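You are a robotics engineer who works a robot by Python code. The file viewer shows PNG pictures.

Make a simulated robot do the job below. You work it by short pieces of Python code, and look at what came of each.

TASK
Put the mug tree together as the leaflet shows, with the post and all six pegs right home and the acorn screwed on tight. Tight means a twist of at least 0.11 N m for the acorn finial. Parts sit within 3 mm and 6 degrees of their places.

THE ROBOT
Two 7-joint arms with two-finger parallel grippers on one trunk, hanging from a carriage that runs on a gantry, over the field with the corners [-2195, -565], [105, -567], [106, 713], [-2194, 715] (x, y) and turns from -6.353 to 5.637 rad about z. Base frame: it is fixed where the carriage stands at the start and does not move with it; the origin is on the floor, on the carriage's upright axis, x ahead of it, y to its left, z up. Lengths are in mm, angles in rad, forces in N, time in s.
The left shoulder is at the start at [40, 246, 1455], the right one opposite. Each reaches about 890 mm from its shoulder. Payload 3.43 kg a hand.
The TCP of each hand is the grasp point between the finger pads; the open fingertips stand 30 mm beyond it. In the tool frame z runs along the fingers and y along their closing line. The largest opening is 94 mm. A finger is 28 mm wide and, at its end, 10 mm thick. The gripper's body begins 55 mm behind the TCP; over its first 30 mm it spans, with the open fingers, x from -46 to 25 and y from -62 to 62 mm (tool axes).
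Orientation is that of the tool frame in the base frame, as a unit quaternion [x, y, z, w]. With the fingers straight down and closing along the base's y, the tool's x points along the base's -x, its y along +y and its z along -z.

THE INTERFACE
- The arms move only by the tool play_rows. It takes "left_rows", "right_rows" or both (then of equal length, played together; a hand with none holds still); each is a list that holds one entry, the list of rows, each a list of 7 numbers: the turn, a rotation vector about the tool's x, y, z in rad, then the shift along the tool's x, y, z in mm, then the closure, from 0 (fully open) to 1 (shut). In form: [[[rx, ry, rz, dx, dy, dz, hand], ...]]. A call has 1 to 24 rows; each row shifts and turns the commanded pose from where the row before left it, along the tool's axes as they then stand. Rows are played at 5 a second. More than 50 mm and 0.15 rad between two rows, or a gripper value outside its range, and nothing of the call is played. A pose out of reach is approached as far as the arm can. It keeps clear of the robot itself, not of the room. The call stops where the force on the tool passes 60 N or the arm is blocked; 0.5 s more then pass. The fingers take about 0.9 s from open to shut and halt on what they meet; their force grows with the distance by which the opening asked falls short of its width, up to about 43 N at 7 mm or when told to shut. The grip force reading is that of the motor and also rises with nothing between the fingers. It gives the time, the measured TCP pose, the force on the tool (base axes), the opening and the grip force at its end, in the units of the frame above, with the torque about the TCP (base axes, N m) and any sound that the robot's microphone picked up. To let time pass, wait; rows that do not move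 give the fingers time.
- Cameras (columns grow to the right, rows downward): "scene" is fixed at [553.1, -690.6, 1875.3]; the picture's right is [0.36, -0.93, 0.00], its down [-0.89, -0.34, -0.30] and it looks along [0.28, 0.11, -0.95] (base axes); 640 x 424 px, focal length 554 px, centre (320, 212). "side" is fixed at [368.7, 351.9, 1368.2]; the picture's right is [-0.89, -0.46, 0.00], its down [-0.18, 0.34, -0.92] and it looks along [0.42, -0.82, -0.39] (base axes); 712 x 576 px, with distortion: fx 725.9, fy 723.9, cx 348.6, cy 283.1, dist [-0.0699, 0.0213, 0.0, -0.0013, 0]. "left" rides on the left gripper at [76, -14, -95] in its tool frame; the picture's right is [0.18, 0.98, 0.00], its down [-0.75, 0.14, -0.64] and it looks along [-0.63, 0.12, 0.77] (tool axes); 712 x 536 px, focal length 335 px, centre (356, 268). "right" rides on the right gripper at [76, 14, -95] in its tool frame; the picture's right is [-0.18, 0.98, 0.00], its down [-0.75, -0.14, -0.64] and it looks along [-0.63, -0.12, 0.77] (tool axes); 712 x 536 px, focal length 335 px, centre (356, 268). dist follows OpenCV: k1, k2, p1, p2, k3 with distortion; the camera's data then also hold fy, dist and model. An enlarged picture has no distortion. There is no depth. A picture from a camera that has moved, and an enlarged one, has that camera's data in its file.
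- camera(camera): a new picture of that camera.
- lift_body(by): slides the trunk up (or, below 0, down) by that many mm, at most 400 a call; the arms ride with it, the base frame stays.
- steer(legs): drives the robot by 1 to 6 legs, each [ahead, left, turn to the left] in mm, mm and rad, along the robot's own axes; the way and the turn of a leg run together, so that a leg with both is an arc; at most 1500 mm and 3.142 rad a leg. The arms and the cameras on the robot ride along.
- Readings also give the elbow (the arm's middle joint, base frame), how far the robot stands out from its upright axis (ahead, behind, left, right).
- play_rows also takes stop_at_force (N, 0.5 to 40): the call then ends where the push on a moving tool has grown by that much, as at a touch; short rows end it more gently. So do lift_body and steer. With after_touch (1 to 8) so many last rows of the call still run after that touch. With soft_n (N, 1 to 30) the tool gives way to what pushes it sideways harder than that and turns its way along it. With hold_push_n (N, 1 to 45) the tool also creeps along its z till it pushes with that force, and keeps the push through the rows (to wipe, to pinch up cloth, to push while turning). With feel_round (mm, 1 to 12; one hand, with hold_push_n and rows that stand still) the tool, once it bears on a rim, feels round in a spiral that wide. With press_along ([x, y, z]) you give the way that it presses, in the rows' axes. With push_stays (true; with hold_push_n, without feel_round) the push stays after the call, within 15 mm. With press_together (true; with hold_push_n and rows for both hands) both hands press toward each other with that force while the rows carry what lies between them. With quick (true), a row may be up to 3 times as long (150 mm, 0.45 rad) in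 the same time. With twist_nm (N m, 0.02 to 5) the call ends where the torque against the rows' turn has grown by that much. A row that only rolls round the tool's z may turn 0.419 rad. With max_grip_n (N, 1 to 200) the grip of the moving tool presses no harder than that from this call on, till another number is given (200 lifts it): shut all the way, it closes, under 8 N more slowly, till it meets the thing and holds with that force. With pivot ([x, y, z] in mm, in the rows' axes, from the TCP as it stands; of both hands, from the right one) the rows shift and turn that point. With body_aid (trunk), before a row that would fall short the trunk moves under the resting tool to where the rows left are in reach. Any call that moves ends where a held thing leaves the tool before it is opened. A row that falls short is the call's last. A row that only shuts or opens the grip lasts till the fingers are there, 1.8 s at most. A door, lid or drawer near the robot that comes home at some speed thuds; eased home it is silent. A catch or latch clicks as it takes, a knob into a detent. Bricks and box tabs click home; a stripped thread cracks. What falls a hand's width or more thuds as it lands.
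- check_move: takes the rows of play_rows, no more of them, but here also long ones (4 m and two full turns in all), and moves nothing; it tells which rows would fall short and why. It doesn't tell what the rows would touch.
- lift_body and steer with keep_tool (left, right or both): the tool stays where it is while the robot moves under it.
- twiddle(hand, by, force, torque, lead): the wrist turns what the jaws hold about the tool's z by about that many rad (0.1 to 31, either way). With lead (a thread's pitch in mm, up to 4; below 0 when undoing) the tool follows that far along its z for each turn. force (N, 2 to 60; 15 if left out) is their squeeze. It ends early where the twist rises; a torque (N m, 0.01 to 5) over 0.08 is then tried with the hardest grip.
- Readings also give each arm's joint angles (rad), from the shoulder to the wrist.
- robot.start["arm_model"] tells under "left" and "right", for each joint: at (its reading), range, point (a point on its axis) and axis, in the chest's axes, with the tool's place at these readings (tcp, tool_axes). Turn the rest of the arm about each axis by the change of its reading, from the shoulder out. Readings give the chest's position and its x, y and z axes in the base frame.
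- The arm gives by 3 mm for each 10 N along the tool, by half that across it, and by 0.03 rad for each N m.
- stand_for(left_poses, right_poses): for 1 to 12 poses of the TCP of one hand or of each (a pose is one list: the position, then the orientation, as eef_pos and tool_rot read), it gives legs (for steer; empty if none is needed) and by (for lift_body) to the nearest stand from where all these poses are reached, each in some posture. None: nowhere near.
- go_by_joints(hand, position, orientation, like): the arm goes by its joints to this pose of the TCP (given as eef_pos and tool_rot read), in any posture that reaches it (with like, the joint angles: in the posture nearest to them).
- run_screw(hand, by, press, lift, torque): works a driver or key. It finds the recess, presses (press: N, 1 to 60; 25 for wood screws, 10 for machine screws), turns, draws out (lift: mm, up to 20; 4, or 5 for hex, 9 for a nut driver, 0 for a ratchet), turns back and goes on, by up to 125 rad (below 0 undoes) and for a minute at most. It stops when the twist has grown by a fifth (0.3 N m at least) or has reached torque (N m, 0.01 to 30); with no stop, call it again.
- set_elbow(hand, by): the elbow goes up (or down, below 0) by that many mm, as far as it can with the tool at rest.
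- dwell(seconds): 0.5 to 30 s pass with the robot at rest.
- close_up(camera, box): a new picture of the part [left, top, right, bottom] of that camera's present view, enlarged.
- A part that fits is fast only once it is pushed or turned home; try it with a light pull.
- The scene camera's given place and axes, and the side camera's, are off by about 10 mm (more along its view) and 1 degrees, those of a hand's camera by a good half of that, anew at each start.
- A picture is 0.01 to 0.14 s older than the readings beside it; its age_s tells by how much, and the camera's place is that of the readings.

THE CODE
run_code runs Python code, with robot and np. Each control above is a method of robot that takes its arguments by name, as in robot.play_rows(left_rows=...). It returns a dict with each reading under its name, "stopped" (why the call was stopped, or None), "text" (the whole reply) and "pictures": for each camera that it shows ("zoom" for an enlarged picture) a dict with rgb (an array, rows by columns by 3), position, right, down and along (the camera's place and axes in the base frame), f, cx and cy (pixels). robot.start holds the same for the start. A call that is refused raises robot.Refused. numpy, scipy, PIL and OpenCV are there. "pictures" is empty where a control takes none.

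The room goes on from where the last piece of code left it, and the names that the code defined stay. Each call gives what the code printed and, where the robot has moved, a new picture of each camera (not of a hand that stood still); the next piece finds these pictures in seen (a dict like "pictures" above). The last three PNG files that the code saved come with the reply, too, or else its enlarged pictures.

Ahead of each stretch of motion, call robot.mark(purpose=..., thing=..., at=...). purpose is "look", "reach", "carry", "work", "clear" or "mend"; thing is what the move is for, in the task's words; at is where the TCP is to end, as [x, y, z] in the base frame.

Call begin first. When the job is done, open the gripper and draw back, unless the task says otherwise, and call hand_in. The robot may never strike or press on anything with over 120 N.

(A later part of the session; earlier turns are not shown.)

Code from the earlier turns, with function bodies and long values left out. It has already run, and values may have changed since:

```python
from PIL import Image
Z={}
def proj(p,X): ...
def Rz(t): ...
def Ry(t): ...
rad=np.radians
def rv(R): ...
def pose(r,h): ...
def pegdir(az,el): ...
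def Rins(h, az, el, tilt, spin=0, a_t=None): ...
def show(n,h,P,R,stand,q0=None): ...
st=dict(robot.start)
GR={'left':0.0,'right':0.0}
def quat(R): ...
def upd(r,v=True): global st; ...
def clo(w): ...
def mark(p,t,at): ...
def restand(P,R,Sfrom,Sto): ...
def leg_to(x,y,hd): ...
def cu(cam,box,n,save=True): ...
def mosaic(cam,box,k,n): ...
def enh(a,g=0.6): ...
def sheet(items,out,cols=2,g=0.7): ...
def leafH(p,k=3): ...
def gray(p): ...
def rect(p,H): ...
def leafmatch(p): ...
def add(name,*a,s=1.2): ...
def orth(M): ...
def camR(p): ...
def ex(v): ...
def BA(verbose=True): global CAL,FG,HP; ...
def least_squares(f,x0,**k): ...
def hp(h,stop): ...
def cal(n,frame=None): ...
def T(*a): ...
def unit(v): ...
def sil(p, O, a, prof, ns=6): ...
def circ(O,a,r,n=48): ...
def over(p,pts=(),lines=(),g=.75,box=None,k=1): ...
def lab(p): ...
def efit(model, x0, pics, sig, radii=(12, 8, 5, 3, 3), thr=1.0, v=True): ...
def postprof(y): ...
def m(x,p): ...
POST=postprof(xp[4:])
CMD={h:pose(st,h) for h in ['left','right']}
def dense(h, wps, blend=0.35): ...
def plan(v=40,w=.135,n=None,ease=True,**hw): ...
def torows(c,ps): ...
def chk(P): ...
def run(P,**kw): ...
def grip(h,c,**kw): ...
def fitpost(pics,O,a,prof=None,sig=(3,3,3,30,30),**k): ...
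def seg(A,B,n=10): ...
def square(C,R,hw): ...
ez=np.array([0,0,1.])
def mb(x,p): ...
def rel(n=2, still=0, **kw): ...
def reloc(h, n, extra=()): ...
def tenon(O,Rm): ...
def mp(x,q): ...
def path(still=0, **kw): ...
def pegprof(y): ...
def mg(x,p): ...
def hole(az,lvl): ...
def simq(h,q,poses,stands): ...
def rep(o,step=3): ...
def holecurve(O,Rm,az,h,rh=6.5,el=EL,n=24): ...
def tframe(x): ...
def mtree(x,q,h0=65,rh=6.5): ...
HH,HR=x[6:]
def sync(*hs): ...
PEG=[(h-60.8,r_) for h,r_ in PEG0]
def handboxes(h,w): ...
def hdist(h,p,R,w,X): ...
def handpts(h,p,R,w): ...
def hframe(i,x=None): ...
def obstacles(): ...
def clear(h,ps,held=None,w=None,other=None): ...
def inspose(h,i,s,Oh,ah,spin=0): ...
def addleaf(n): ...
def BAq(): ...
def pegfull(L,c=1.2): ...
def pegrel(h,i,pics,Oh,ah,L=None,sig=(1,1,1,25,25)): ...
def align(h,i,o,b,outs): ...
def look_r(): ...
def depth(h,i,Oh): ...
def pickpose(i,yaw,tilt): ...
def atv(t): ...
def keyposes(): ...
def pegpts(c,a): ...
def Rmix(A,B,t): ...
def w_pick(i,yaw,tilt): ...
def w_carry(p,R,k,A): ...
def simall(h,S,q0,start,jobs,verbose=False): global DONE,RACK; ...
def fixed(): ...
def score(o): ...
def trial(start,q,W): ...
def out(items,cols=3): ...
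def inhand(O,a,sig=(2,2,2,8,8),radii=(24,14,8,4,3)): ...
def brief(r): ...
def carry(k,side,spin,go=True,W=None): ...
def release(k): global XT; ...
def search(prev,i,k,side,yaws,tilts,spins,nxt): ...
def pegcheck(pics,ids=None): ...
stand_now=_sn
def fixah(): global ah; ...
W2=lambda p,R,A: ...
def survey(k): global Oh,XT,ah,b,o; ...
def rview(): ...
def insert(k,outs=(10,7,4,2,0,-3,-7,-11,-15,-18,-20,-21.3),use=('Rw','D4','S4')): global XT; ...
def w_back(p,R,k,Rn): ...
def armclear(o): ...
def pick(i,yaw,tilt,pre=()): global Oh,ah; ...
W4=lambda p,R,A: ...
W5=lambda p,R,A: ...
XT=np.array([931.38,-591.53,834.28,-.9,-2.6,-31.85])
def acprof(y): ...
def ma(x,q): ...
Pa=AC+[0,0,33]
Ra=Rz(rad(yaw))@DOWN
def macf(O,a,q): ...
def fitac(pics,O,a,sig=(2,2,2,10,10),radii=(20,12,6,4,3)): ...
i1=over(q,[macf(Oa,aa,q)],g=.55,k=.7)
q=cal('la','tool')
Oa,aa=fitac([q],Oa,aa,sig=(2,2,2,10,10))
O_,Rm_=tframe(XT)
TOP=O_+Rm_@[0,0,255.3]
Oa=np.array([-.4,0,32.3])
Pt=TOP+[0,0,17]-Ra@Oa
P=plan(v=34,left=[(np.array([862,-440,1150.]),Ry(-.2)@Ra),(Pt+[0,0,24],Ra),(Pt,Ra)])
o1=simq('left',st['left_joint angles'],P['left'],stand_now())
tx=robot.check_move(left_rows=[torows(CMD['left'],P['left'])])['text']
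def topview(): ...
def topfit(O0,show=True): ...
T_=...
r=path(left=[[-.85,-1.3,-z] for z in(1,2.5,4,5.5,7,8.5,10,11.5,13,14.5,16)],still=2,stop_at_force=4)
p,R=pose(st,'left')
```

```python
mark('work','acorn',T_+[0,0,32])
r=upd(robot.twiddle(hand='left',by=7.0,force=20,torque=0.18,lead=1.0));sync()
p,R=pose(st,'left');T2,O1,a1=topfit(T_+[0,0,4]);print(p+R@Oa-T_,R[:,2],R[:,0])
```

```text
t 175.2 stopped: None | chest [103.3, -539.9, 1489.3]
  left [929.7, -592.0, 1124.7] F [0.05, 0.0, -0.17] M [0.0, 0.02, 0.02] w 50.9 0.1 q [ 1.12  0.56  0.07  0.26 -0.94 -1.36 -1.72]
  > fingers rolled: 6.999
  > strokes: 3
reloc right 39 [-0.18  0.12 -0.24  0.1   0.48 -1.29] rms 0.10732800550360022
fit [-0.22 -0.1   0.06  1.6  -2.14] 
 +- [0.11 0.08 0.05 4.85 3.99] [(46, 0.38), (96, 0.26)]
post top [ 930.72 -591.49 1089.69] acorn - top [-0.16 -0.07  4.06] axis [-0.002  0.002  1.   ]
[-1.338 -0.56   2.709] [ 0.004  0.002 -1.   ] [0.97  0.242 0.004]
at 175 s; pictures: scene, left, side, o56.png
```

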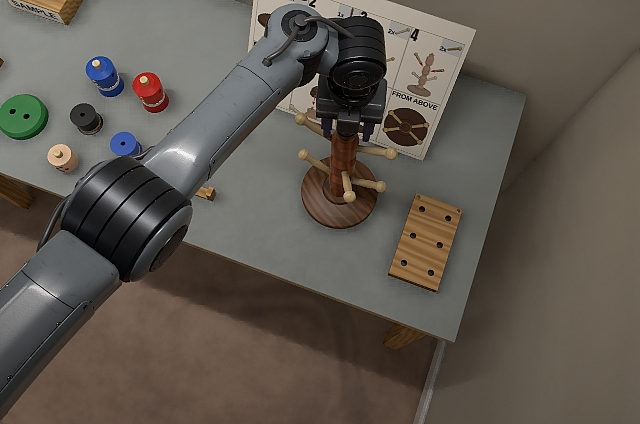

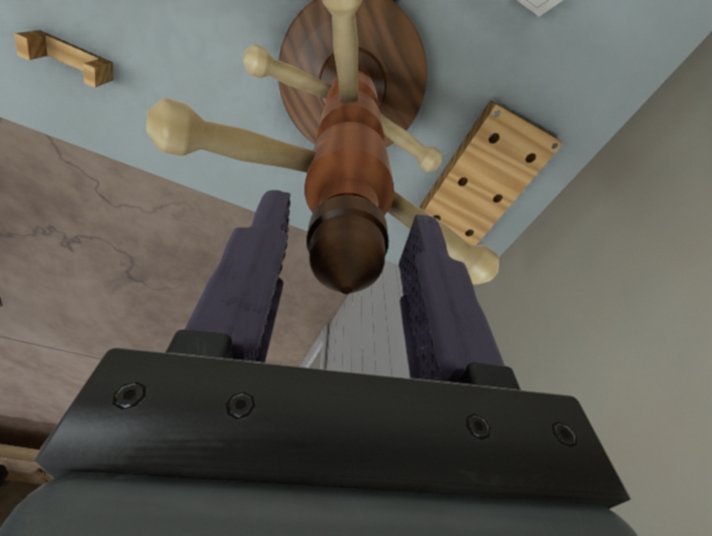

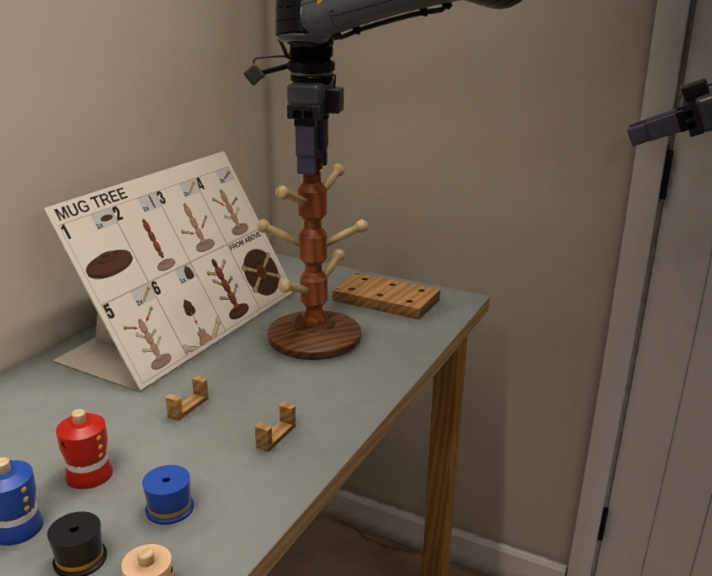

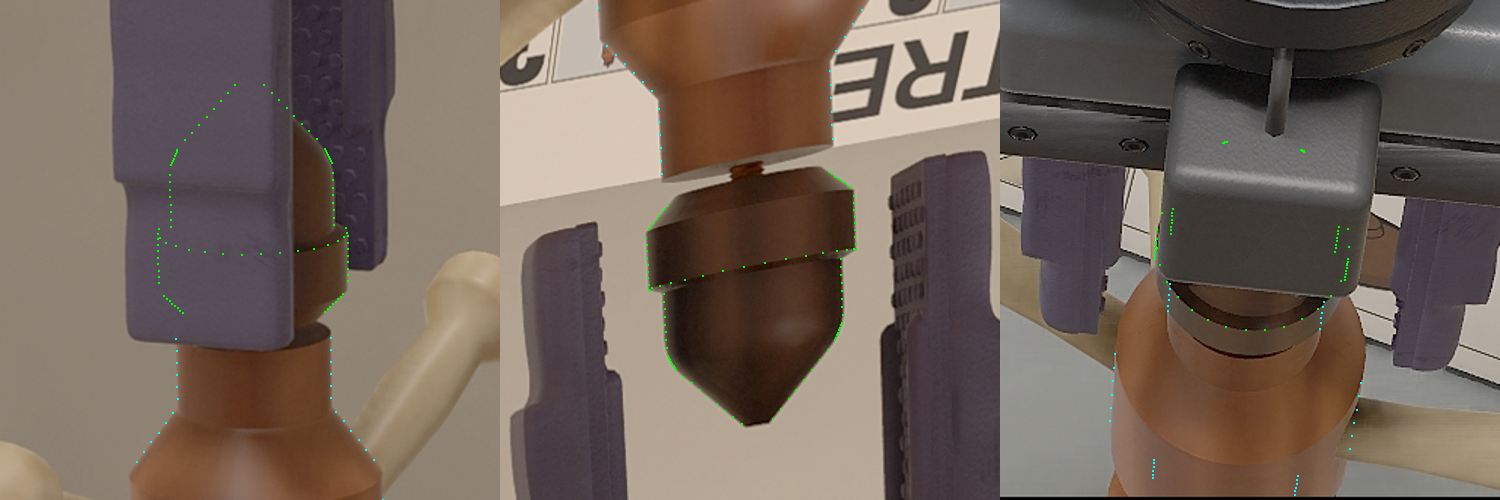

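```python
r=upd(robot.twiddle(hand='left',by=26.0,force=20,torque=0.08,lead=1.0));sync()
p,R=pose(st,'left');T2,O1,a1=topfit(T_+[0,0,.7]);print(p+R@Oa-T_,R[:,2],R[:,0])
print([l for l in r['text'].split('\n') if 'allow' in l])
def treecheck():
    global XT
    mosaic('scene',[280,90,420,235],6,'S4');mosaic('side',[245,130,385,365],6,'D4');mosaic('right',[420,0,620,160],6,'Rw');reloc('right','Rw')
    ext=[cal(n) for n in['Rw','D4','S4']]
    def m(x,q):
        L=[mtree(x,q,HH,HR)[:-18]]
        for i in range(6):
            m_,d=hframe(i,x);b_=unit(d-rad(3.4)*np.cross(d,unit(np.cross(ez,d))));L.append(sil(q,m_-10*d+73.25*b_,b_,PEG,8).reshape(-1,8,3))
        return np.concatenate(L)
    XT=efit(m,XT,ext,[2,2,1,20,20,5],radii=(20,12,8,5,3,2));pegcheck(ext);return ext,m
ext,mt=treecheck()
```

```text
t 228.5 stopped: the twist at the wrist rose to the torque asked for | chest [103.3, -539.9, 1489.3]
  left [929.9, -592.1, 1123.4] F [0.12, 0.22, 0.1] M [-0.03, -0.02, -0.04] w 50.8 0.1 q [ 1.23  0.57 -0.05  0.09 -0.88 -1.26  0.28]
  > fingers rolled: 17.802
  > strokes: 8
  > stopped: the twist at the wrist rose to the torque asked for
reloc right 38 [-0.21  0.1  -0.21  0.11  0.39 -1.28] rms 0.095234699313147
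fit [-0.14  0.04  0.37  0.81 -4.67] 
 +- [0.1  0.11 0.06 4.72 5.16] [(97, 0.45), (47, 0.27)]
post top [ 930.79 -591.57 1089.7 ] acorn - top [-0.15  0.15  1.06] axis [-0.001  0.005  1.   ]
[-0.861 -1.039  1.41 ] [-0.008 -0.003 -1.   ] [-0.665  0.747  0.003]
[]
reloc right 32 [-0.18  0.07 -0.35  0.13  0.22 -1.37] rms 0.1592584127459237
fit [ 931.17 -591.8   834.24   -1.1    -1.35  -29.19] 
 +- [0.04 0.04 0.02 0.19 0.22 0.02] [(462, 0.49), (686, 0.49), (559, 0.49)]
peg 1 out, side deg, sag deg [63.35 -0.22 -3.44]
peg 0 out, side deg, sag deg [63.28 -0.04 -3.56]
peg 2 out, side deg, sag deg [63.31  0.09 -3.45]
peg 3 out, side deg, sag deg [63.26 -0.08 -3.49]
peg 4 out, side deg, sag deg [63.28  0.27 -3.37]
peg 5 out, side deg, sag deg [63.53  0.14 -3.36]
at 229 s; pictures: scene, left, side, o57.png
```

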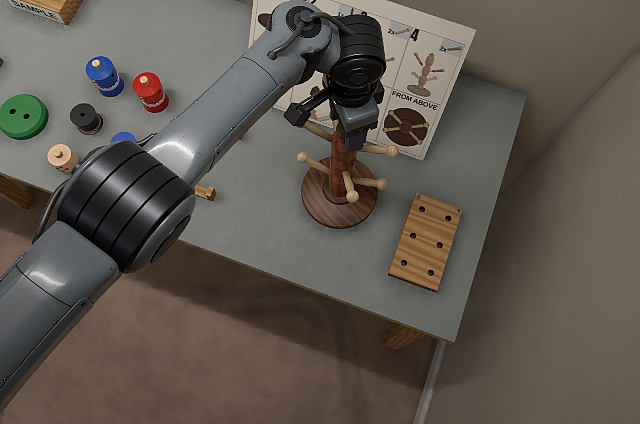

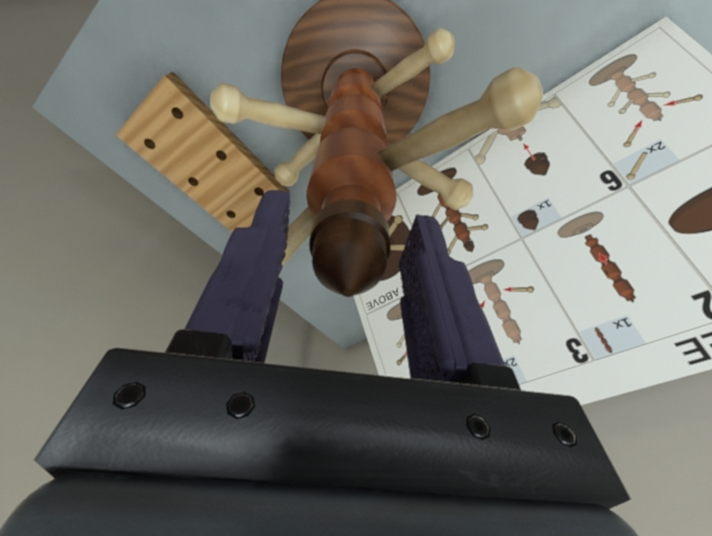

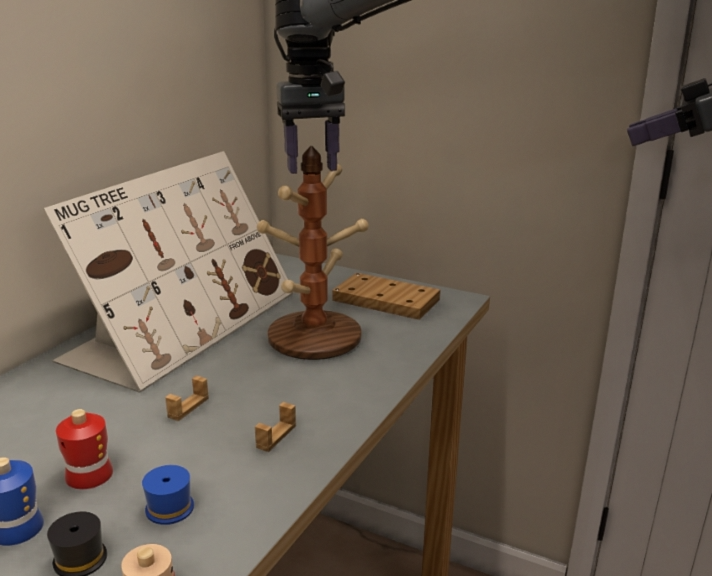

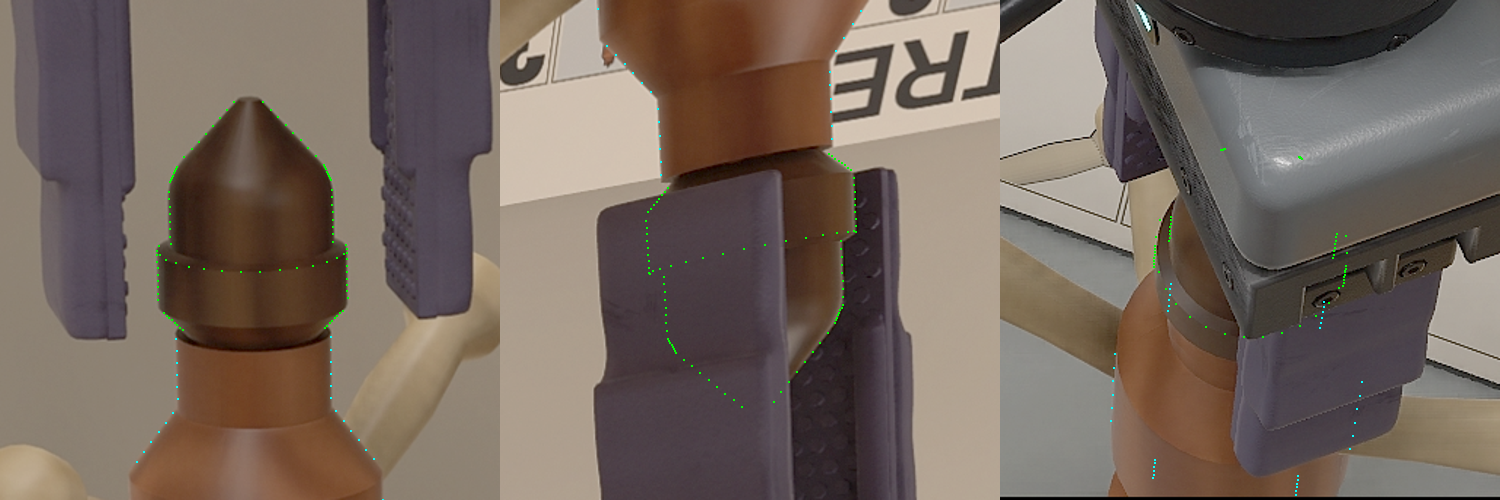

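```python
cu('scene',[290,150,400,232],'b0',False)
rows=[[0,0,.04,0,0,.5 if k<4 else 0,1.] for k in range(14)]
print(robot.check_move(left_rows=[rows])['text'])
mark('work','acorn',T_+[0,0,33])
r=grip('left',1.,max_grip_n=200);R0_=pose(st,'left')[1]
r=upd(robot.play_rows(left_rows=[rows],twist_nm=0.17));sync()
print('turned',rv(R0_.T@pose(st,'left')[1]))
ext,mt=treecheck()
cu('scene',[290,150,400,232],'b1',False);out(['b0','b1'])
```

```text
every row is in reach
t 229.5 stopped: None | chest [103.3, -539.9, 1489.3]
  left [930.0, -592.0, 1123.5] F [0.06, 0.0, 0.11] M [0.0, 0.01, -0.01] w 32.5 43.3 q [ 1.23  0.57 -0.05  0.09 -0.88 -1.26  0.28]
t 231.5 stopped: stopped in row 5 (left hand): the torque grew by the amount asked; the commanded pose is now the measured one | chest [103.3, -539.9, 1489.3]
  left [930.1, -591.1, 1122.6] F [-0.1, 0.8, 0.4] M [-0.02, 0.04, -0.02] w 32.5 42.8 q [ 1.16  0.57  0.05  0.19 -0.88 -1.35  0.12]
  > stopped in row 5 (left hand): the torque grew by the amount asked; the commanded pose is now the measured one
turned [ 0.003 -0.001  0.158]
reloc right 32 [-0.27  0.11 -0.44  0.2   0.34 -1.09] rms 0.17247264744338076
fit [ 931.14 -591.79  834.26   -0.33   -1.32  -32.38] 
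 +- [0.04 0.04 0.02 0.19 0.22 0.02] [(448, 0.49), (713, 0.48), (565, 0.48)]
peg 1 out, side deg, sag deg [63.37 -0.2  -3.46]
peg 0 out, side deg, sag deg [63.28 -0.06 -3.56]
peg 2 out, side deg, sag deg [63.36  0.1  -3.42]
peg 3 out, side deg, sag deg [63.27 -0.09 -3.51]
peg 4 out, side deg, sag deg [63.39  0.24 -3.37]
peg 5 out, side deg, sag deg [63.56  0.18 -3.39]
at 231 s; pictures: scene, left, side, o58.png
```

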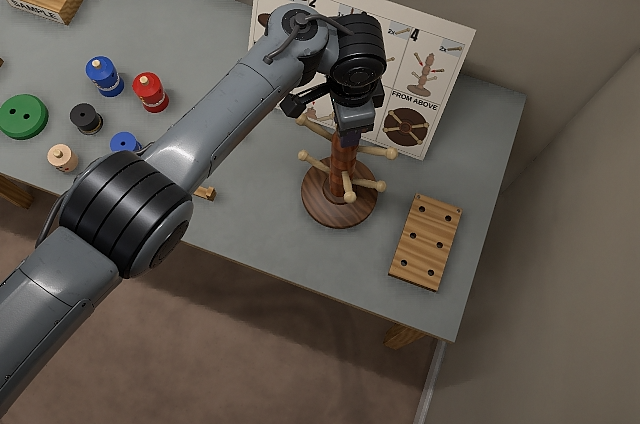

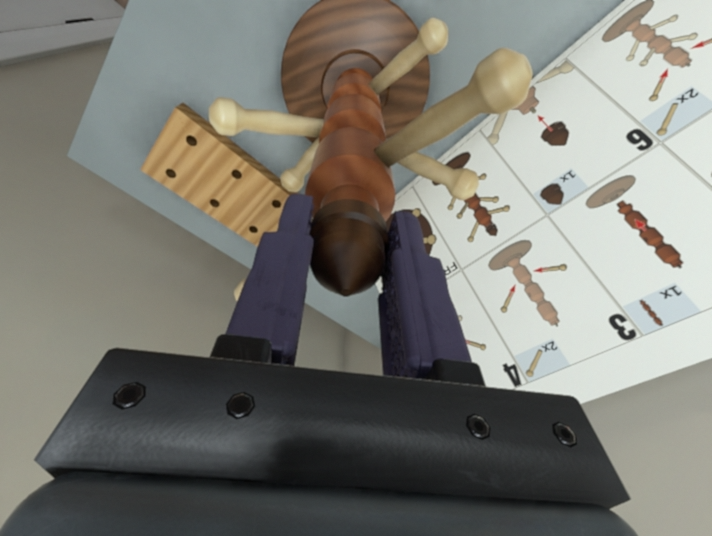

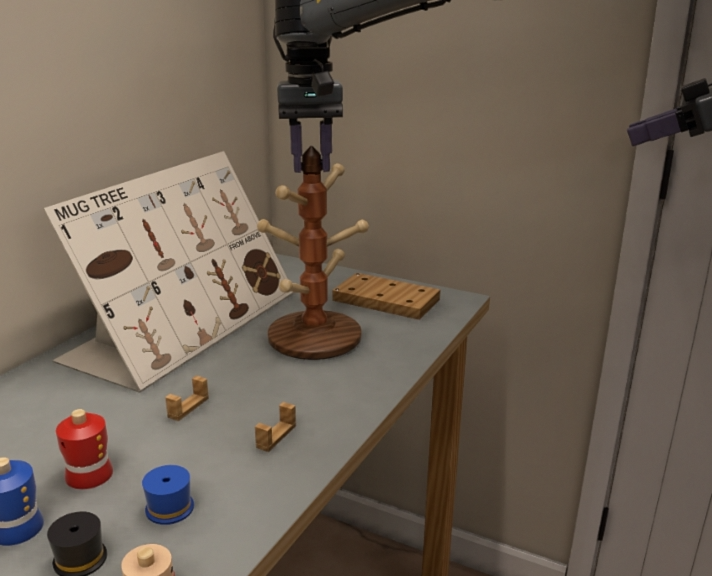

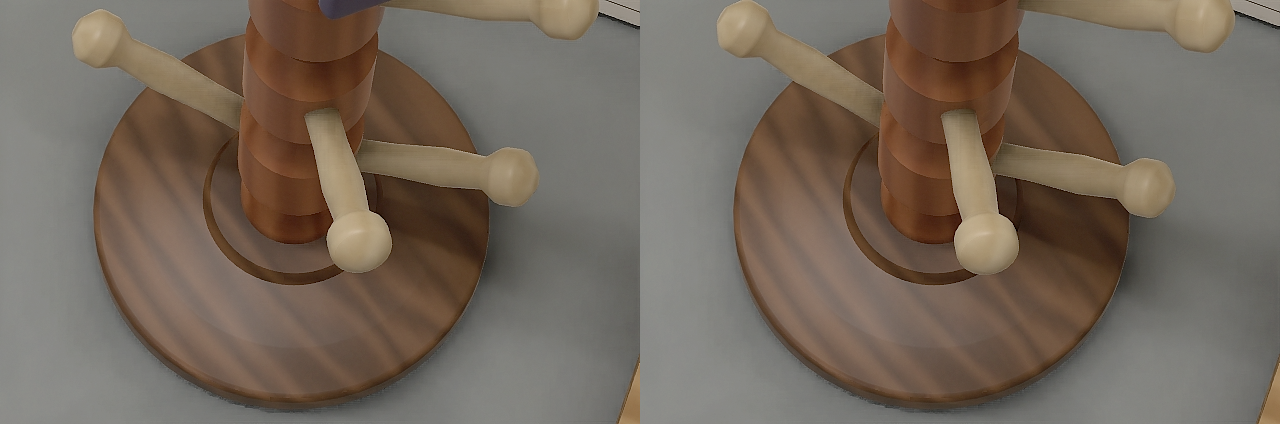

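```python
R1_=pose(st,'left')[1]
r=upd(robot.play_rows(left_rows=[[[0,0,.008,0,0,.3,1.]]*4+[[0,0,0,0,0,0,1.]]*3]));sync()
M=[r['left_moment']]
for k in range(3): M.append(upd(robot.dwell(seconds=.5),v=False)['left_moment'])
print(np.array(M),'turned',rv(R1_.T@pose(st,'left')[1]))
ext,mt=treecheck();out([Image.new('RGB',(8,8))])
```

```text
t 232.9 stopped: None | chest [104.6, -541.9, 1490.6]
  left [930.9, -591.6, 1124.2] F [-0.76, 0.79, 4.27] M [0.01, 0.08, 0.16] w 32.5 43.1 q [ 1.1   0.56  0.14  0.28 -0.85 -1.41  0.06]
[[0.01 0.08 0.16]
 [0.03 0.08 0.21]
 [0.   0.09 0.16]
 [0.   0.04 0.17]] turned [0.001 0.006 0.025]
reloc right 31 [-0.25  0.22 -0.34  0.18 -0.02 -1.17] rms 0.12782752440047182
fit [ 931.21 -591.77  834.28    0.76    0.25  -32.61] 
 +- [0.04 0.04 0.02 0.19 0.22 0.02] [(444, 0.48), (713, 0.49), (568, 0.27)]
peg 1 out, side deg, sag deg [63.38 -0.22 -3.45]
peg 0 out, side deg, sag deg [63.24 -0.05 -3.55]
peg 2 out, side deg, sag deg [63.35  0.06 -3.45]
peg 3 out, side deg, sag deg [63.25 -0.09 -3.5 ]
peg 4 out, side deg, sag deg [63.34  0.24 -3.35]
peg 5 out, side deg, sag deg [63.56  0.18 -3.4 ]
at 234 s; pictures: scene, side, o59.png
```

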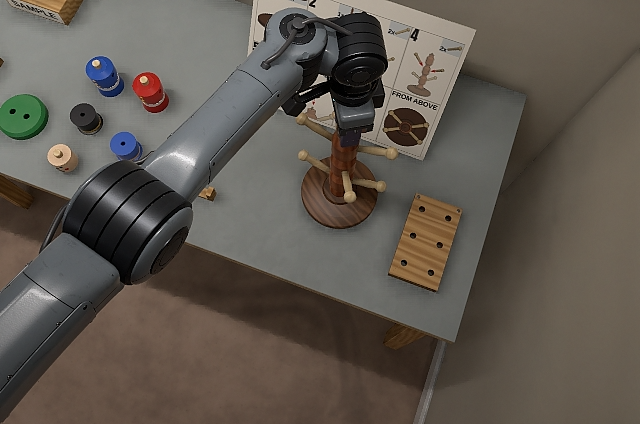

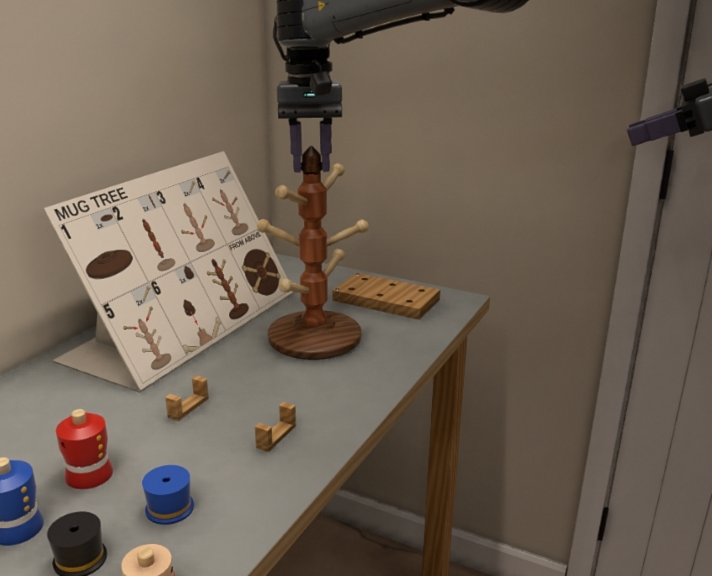

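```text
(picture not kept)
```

```python
sync();p,R=CMD['left'];Pe=np.array([760,-520,1190.])
mark('clear','acorn',Pe)
r=grip('left',clo(60));sync();p,R=CMD['left']
P=plan(v=34,left=[(p+[0,0,72],R,clo(70)),(Pe,Ry(-.45)@R,0.)]);clear('left',P['left'])
tx=robot.check_move(left_rows=[torows(CMD['left'],P['left'])])['text'];print(tx,np.round(score(simq('left',st['left_joint angles'],P['left'],stand_now())),2))
print(np.array([a for a,_,_ in P['left']]).round())
if 'every' in tx:
    r=run(P)
    ext,mt=treecheck();T2,O1,a1=topfit(T_+[0,0,1],show=False)
    mosaic('side',[235,130,395,370],4,'fin');cu('right',[470,85,560,153],'rt2',False)
    out([Image.fromarray(enh(Z['fin']['rgb'],.8)),Image.fromarray(enh(Z['rt2']['rgb'],.7)).rotate(180)])
```

```text
t 235.8 stopped: None | chest [104.4, -541.9, 1490.6]
  left [930.8, -591.8, 1124.3] F [-0.04, 0.21, 0.16] M [0.0, -0.01, 0.02] w 59.8 0.0 q [ 1.1   0.56  0.14  0.28 -0.85 -1.41  0.06]
left {'post': (28, 0, 2), 'pegs': (45, 0, 2), 'leaf': (230, 0, 2), 'table': (284, 0, 2), 'hand': (323, 8, 7)}
left hand would fall short: row 4, 5, 6, 7, 8, 9 (row 4: the arm would meet the robot's body; short by 29.0 mm and 0.07 rad; another posture of the arm reaches the last pose; with body_aid the robot looks for a place from which the rows are in reach) [832.63   0.02   0.51]
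[[ 931. -592. 1139.]
 [ 931. -592. 1170.]
 [ 915. -585. 1195.]
 [ 884. -572. 1195.]
 [ 853. -559. 1193.]
 [ 822. -546. 1192.]
 [ 791. -533. 1191.]
 [ 770. -524. 1190.]
 [ 760. -520. 1190.]]
at 236 s; pictures: scene, left, side
```

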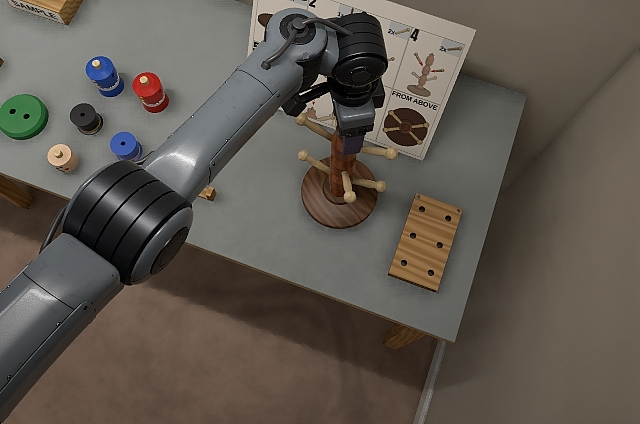

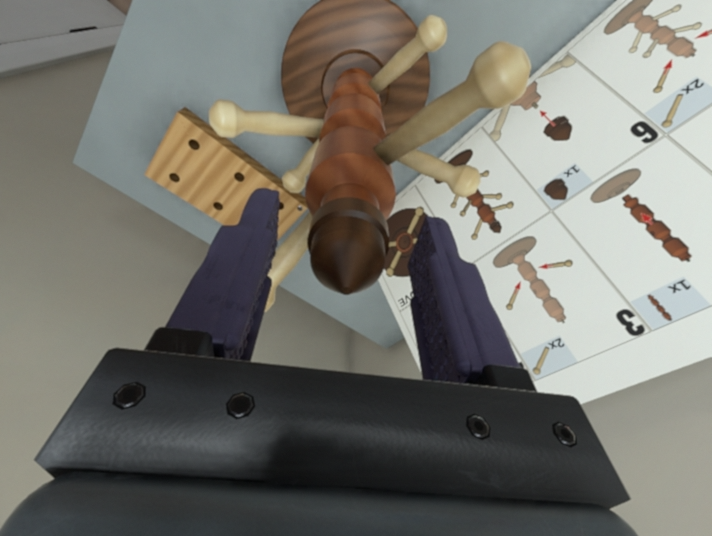

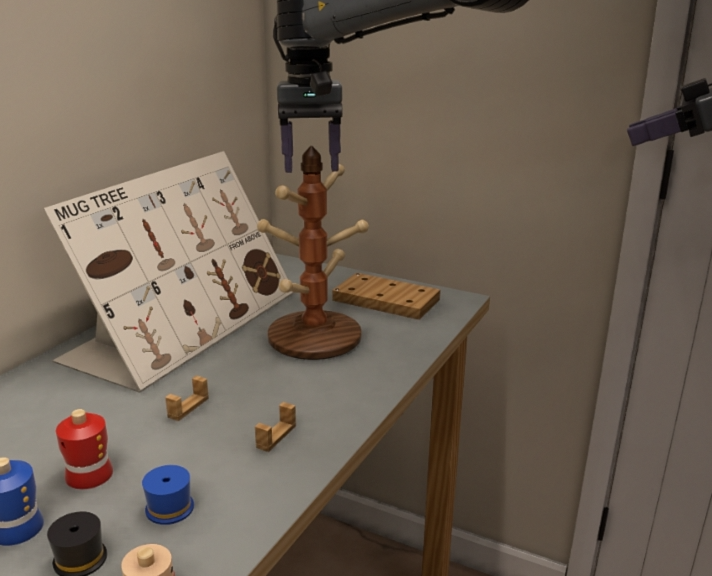

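```python
sync()
p,R=pose(st,'left');g=GR['left']
cands={}
for name,(yaw,tilt,end) in {'a':(0.9,-0.5,(790,-500,1215)),'b':(0.5,-0.7,(790,-500,1215)),'c':(0.0,-0.8,(800,-510,1215)),'d':(1.1,-0.3,(790,-500,1210))}.items():
    # tilt about the horizontal axis across the shoulder->hand direction
    hd=np.arctan2(p[1]-st['left_elbow'][1],p[0]-st['left_elbow'][0])
    T=lambda t: Rz(hd)@Ry(t)@Rz(-hd)
    W=[(p+[0,0,45],R,g),(p+[-6,3,72],T(tilt*.2)@Rz(yaw*.2)@R,g*.7),(np.array(end,float),T(tilt)@Rz(yaw)@R,0.0)]
    P=plan(v=35,left=W);cands[name]=P
    print(name);chk(P);clear('left',P['left'])
```

```text
a
rows 11 left hand would fall short: row 5, 6, 7, 8, 9, 10, 11 (row 5: the arm would meet the robot's body; short by 23.0 mm and 0.122 rad; another posture of the arm reaches the last pose; with body_aid the robot looks for a place from which the rows are in reach)
left {'post': (27, 0, 2), 'pegs': (44, 0, 2), 'leaf': (231, 0, 2), 'table': (283, 0, 2), 'hand': (365, 10, 8)}
b
rows 10 every row is in reach
left {'post': (27, 0, 2), 'pegs': (44, 0, 2), 'leaf': (231, 0, 2), 'table': (283, 0, 2), 'hand': (366, 9, 7)}
c
rows 9 left hand would fall short: row 4, 5, 6, 7, 8, 9 (row 4: the arm would meet the robot's body; short by 15.0 mm and 0.07 rad; another posture of the arm reaches the last pose; with body_aid the robot looks for a place from which the rows are in reach)
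left {'post': (28, 0, 2), 'pegs': (45, 0, 2), 'leaf': (231, 0, 2), 'table': (284, 0, 2), 'hand': (362, 8, 7)}
d
rows 12 left hand would fall short: row 5, 6, 7, 8, 9, 10, 11, 12 (row 5: the arm would meet the robot's body; short by 15.0 mm and 0.087 rad; another posture of the arm reaches the last pose; with body_aid the robot looks for a place from which the rows are in reach)
left {'post': (27, 0, 2), 'pegs': (44, 0, 2), 'leaf': (231, 0, 2), 'table': (283, 0, 2), 'hand': (358, 11, 8)}
at 236 s; pictures: scene, side
```

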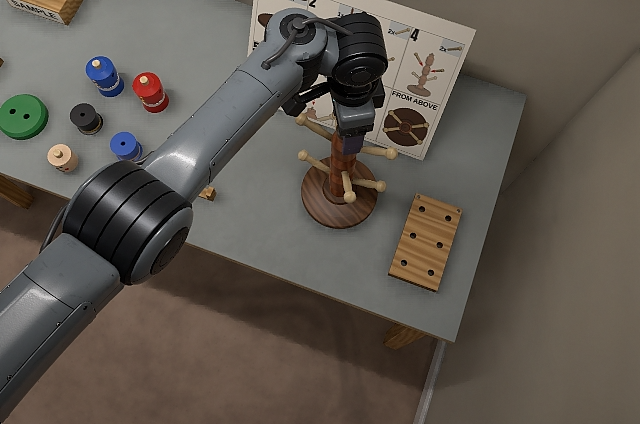

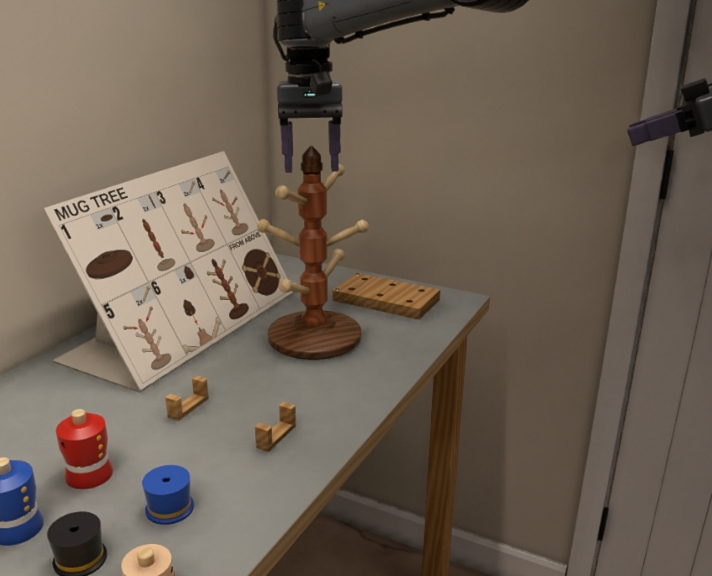

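```python
P=cands['b']
A_=np.array([[931,-592,z,r] for z,r in((1100,15),(1110,15),(1118,13),(1127,6))],float)
ds=[hdist('left',p_,R_,max(20,94*(1-g_)),A_)[0] for p_,R_,g_ in P['left']]
print(np.round(ds))
assert min(ds)>8
n=len(P['left']);pr,Rr=pose(st,'right');g0=float(GR['right'])
P['right']=[(pr,Rr,max(0.,g0*(1-(k+1)/(n-2)))) for k in range(n)]
chk(P)
mark('clear','acorn',P['left'][-1][0])
r=run(P);print(r['stopped']);print(r['text'][:900])
```

```text
[ 15.  22.  40.  50.  62.  81. 105. 127. 142. 150.]
rows 10 every row is in reach
t 241.2 stopped: None | chest [103.4, -540.3, 1490.1]
  left [788.8, -500.1, 1211.0] F [0.2, 0.8, 0.0] M [0.01, -0.01, 0.0] w 92.9 0.0 q [ 1.36  1.66 -1.6   2.09 -0.8  -0.57  2.07]
  off left [-1.2 -0.1 -4. ] [-3.  0.  1.]
  off right [-0.1  0.  -0.1] [2. 2. 4.]
None
time_s: 241.2
left_eef_pos: [788.8, -500.1, 1211.0]
left_tool_rot: [0.246, 0.908, -0.05, 0.336]
left_ft_force: [0.2, 0.8, 0.0]
left_moment: [0.01, -0.01, 0.0]
left_grip_width: 92.9
left_finger_force: 0.0
left_joint angles: [1.356, 1.665, -1.6, 2.093, -0.796, -0.567, 2.066]
left_elbow: [550.2, -158.2, 1487.8]
right_eef_pos: [472.2, -847.2, 1160.0]
right_tool_rot: [-0.021, 0.843, 0.015, 0.537]
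right_ft_force: [-0.2, 0.0, 0.5]
right_moment: [0.0, 0.01, 0.01]
right_grip_width: 93.9
right_finger_force: 0.1
right_joint angles: [-0.063, -0.101, -0.265, 1.934, -0.682, -0.768, 0.129]
right_elbow: [-9.2, -717.7, 1152.5]
left joints allow a turn about the tool's z of: [5.061, -0.873]
right joints allow a turn about the tool's z of: [0.175, -4.538]
trunk travel left (down, up): [-723.0, 58.0]
robot x, y, heading: [107.2, -543.5, -0.798]
stands out: [541.0, 94.0, 653.0, 309.0]
chest position: [103.4,
at 241 s; pictures: scene, right, left, side
```

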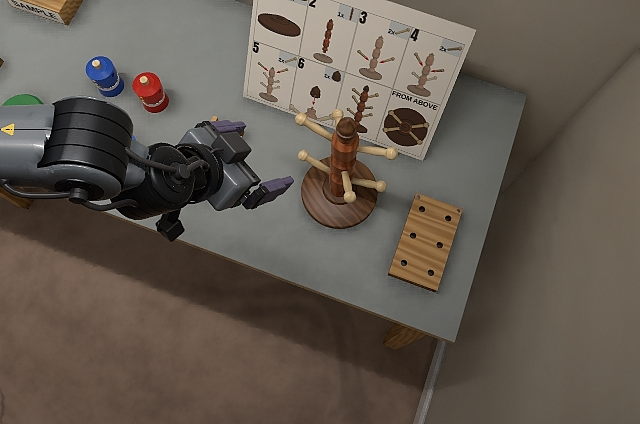

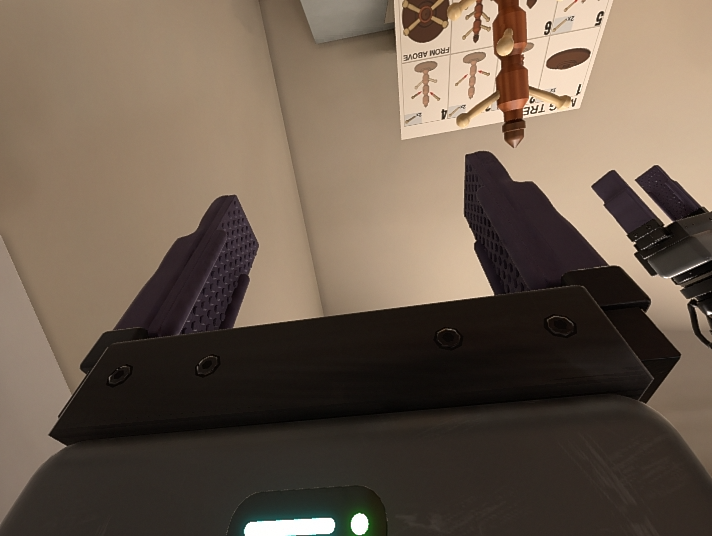

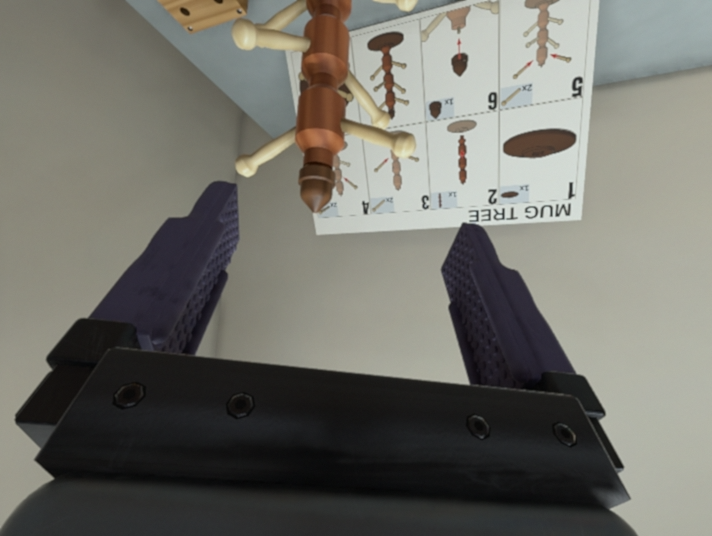

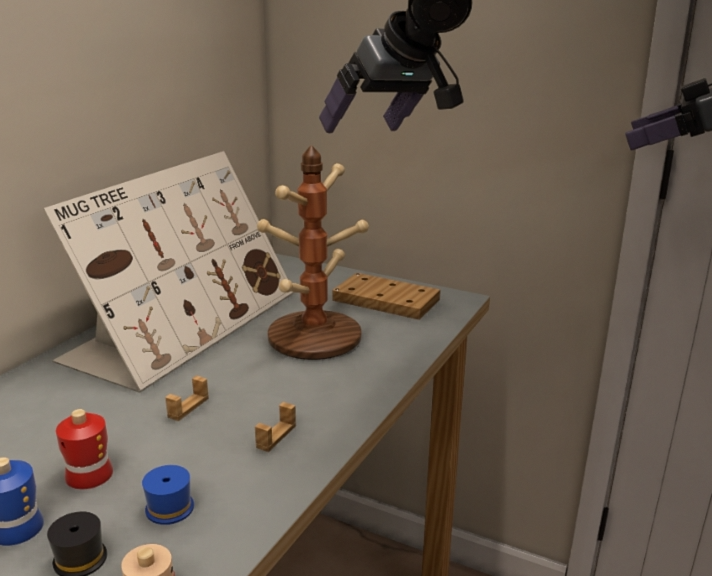

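```python
try:
    treecheck()
except Exception as e:
    print('treecheck failed',repr(e))
from PIL import Image
a=robot.close_up(camera='side',box=[235,130,395,370])['pictures']['zoom']['rgb']
b=robot.close_up(camera='left',box=[220,0,430,230])['pictures']['zoom']['rgb'][::-1,::-1]
c=robot.close_up(camera='scene',box=[270,70,450,240])['pictures']['zoom']['rgb']
for n_,im in(('fin_a',a),('fin_b',b),('fin_c',c)):
    Image.fromarray(np.ascontiguousarray(im)).save(f'/tmp/{n_}.png')
```

```text
reloc right 32 [-0.31  0.06 -0.43  1.45 -0.12 -1.15] rms 0.13215924375808832
fit [ 931.2  -591.78  834.26   -1.02   -1.69  -32.47] 
 +- [0.04 0.04 0.02 0.19 0.22 0.02] [(456, 0.5), (717, 0.5), (608, 0.26)]
peg 1 out, side deg, sag deg [63.41 -0.26 -3.44]
peg 0 out, side deg, sag deg [63.22 -0.06 -3.56]
peg 2 out, side deg, sag deg [63.31  0.04 -3.47]
peg 3 out, side deg, sag deg [63.24 -0.11 -3.51]
peg 4 out, side deg, sag deg [63.24  0.28 -3.31]
peg 5 out, side deg, sag deg [63.58  0.16 -3.37]
at 241 s; pictures: fin_a.png, fin_b.png, fin_c.png
```

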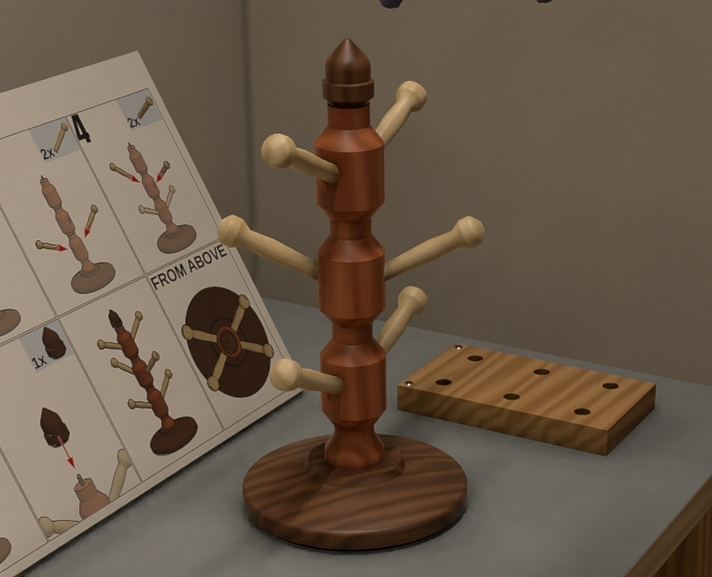

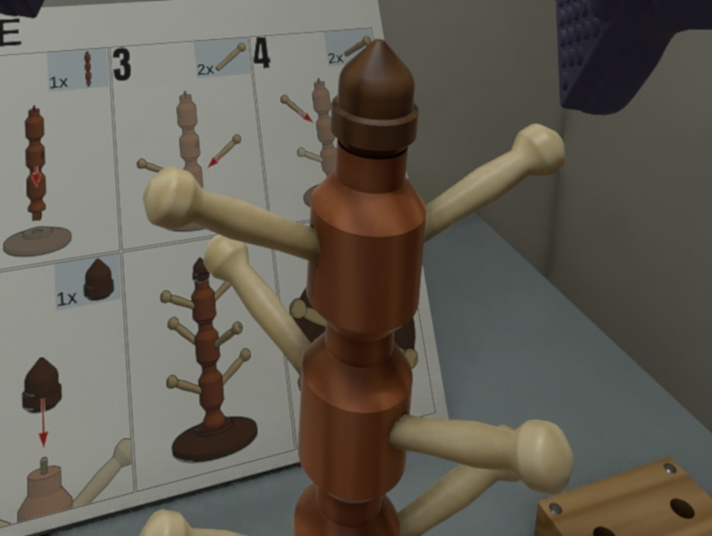

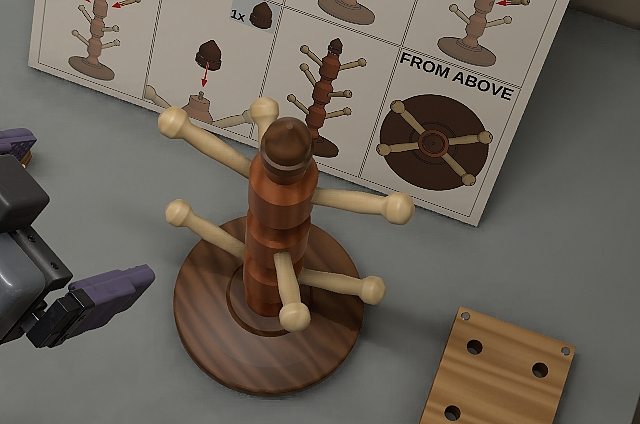

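```python
z1=robot.close_up(camera='left',box=[270,125,370,220])['pictures']['zoom']
z2=robot.close_up(camera='side',box=[262,128,362,208])['pictures']['zoom']
z3=robot.close_up(camera='right',box=[470,85,560,155])['pictures']['zoom']
try: print(topfit(T_+[0,0,1]))
except Exception as e: print('topfit',repr(e))
for n_,z,fl in(('g1',z1,1),('g2',z2,0),('g3',z3,1)):
    im=z['rgb'][::-1,::-1] if fl else z['rgb']
    d=(np.array([931,-592,1095])-np.array(z['position']))@np.array(z['along']);print(n_,'px/mm',z['f']/d,z['position'])
    Image.fromarray(np.ascontiguousarray(im)).save(f'/tmp/{n_}.png')
```

```text
reloc right 40 [-0.19 -0.01 -0.25  1.25  0.15 -1.16] rms 0.09780533254868697
fit [ 0.02 -0.3   0.03 -1.54 -5.52] 
 +- [0.1  0.08 0.05 4.65 3.95] [(97, 0.5), (96, 0.26)]
post top [ 930.85 -591.67 1089.72] acorn - top [-0.06 -0.09  1.  ] axis [0.002 0.006 1.   ]
(array([ 930.853, -591.674, 1089.719]), array([ 930.79 , -591.761, 1090.723]), array([0.002, 0.006, 1.   ]))
g1 px/mm 6.1847998578820285 [ 677.9 -456.  1236.1]
g2 px/mm 4.610252284831418 [ 368.7  351.9 1368.2]
g3 px/mm 4.817746995913285 [ 353.  -836.9 1129.7]
at 241 s; pictures: g1.png, g2.png, g3.png
```

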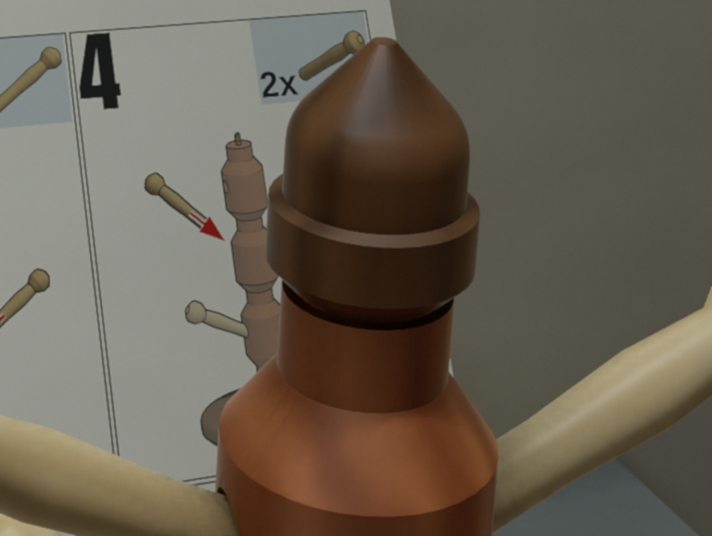

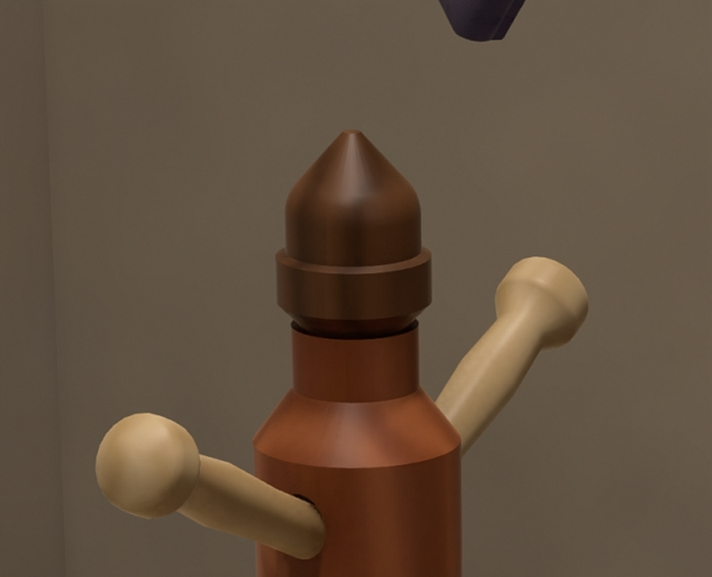

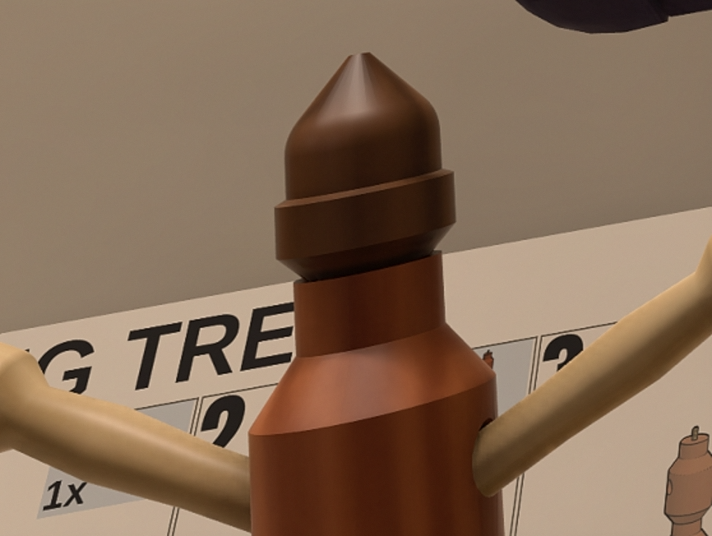

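Request:
hand_in()

```text
Handed in.
```

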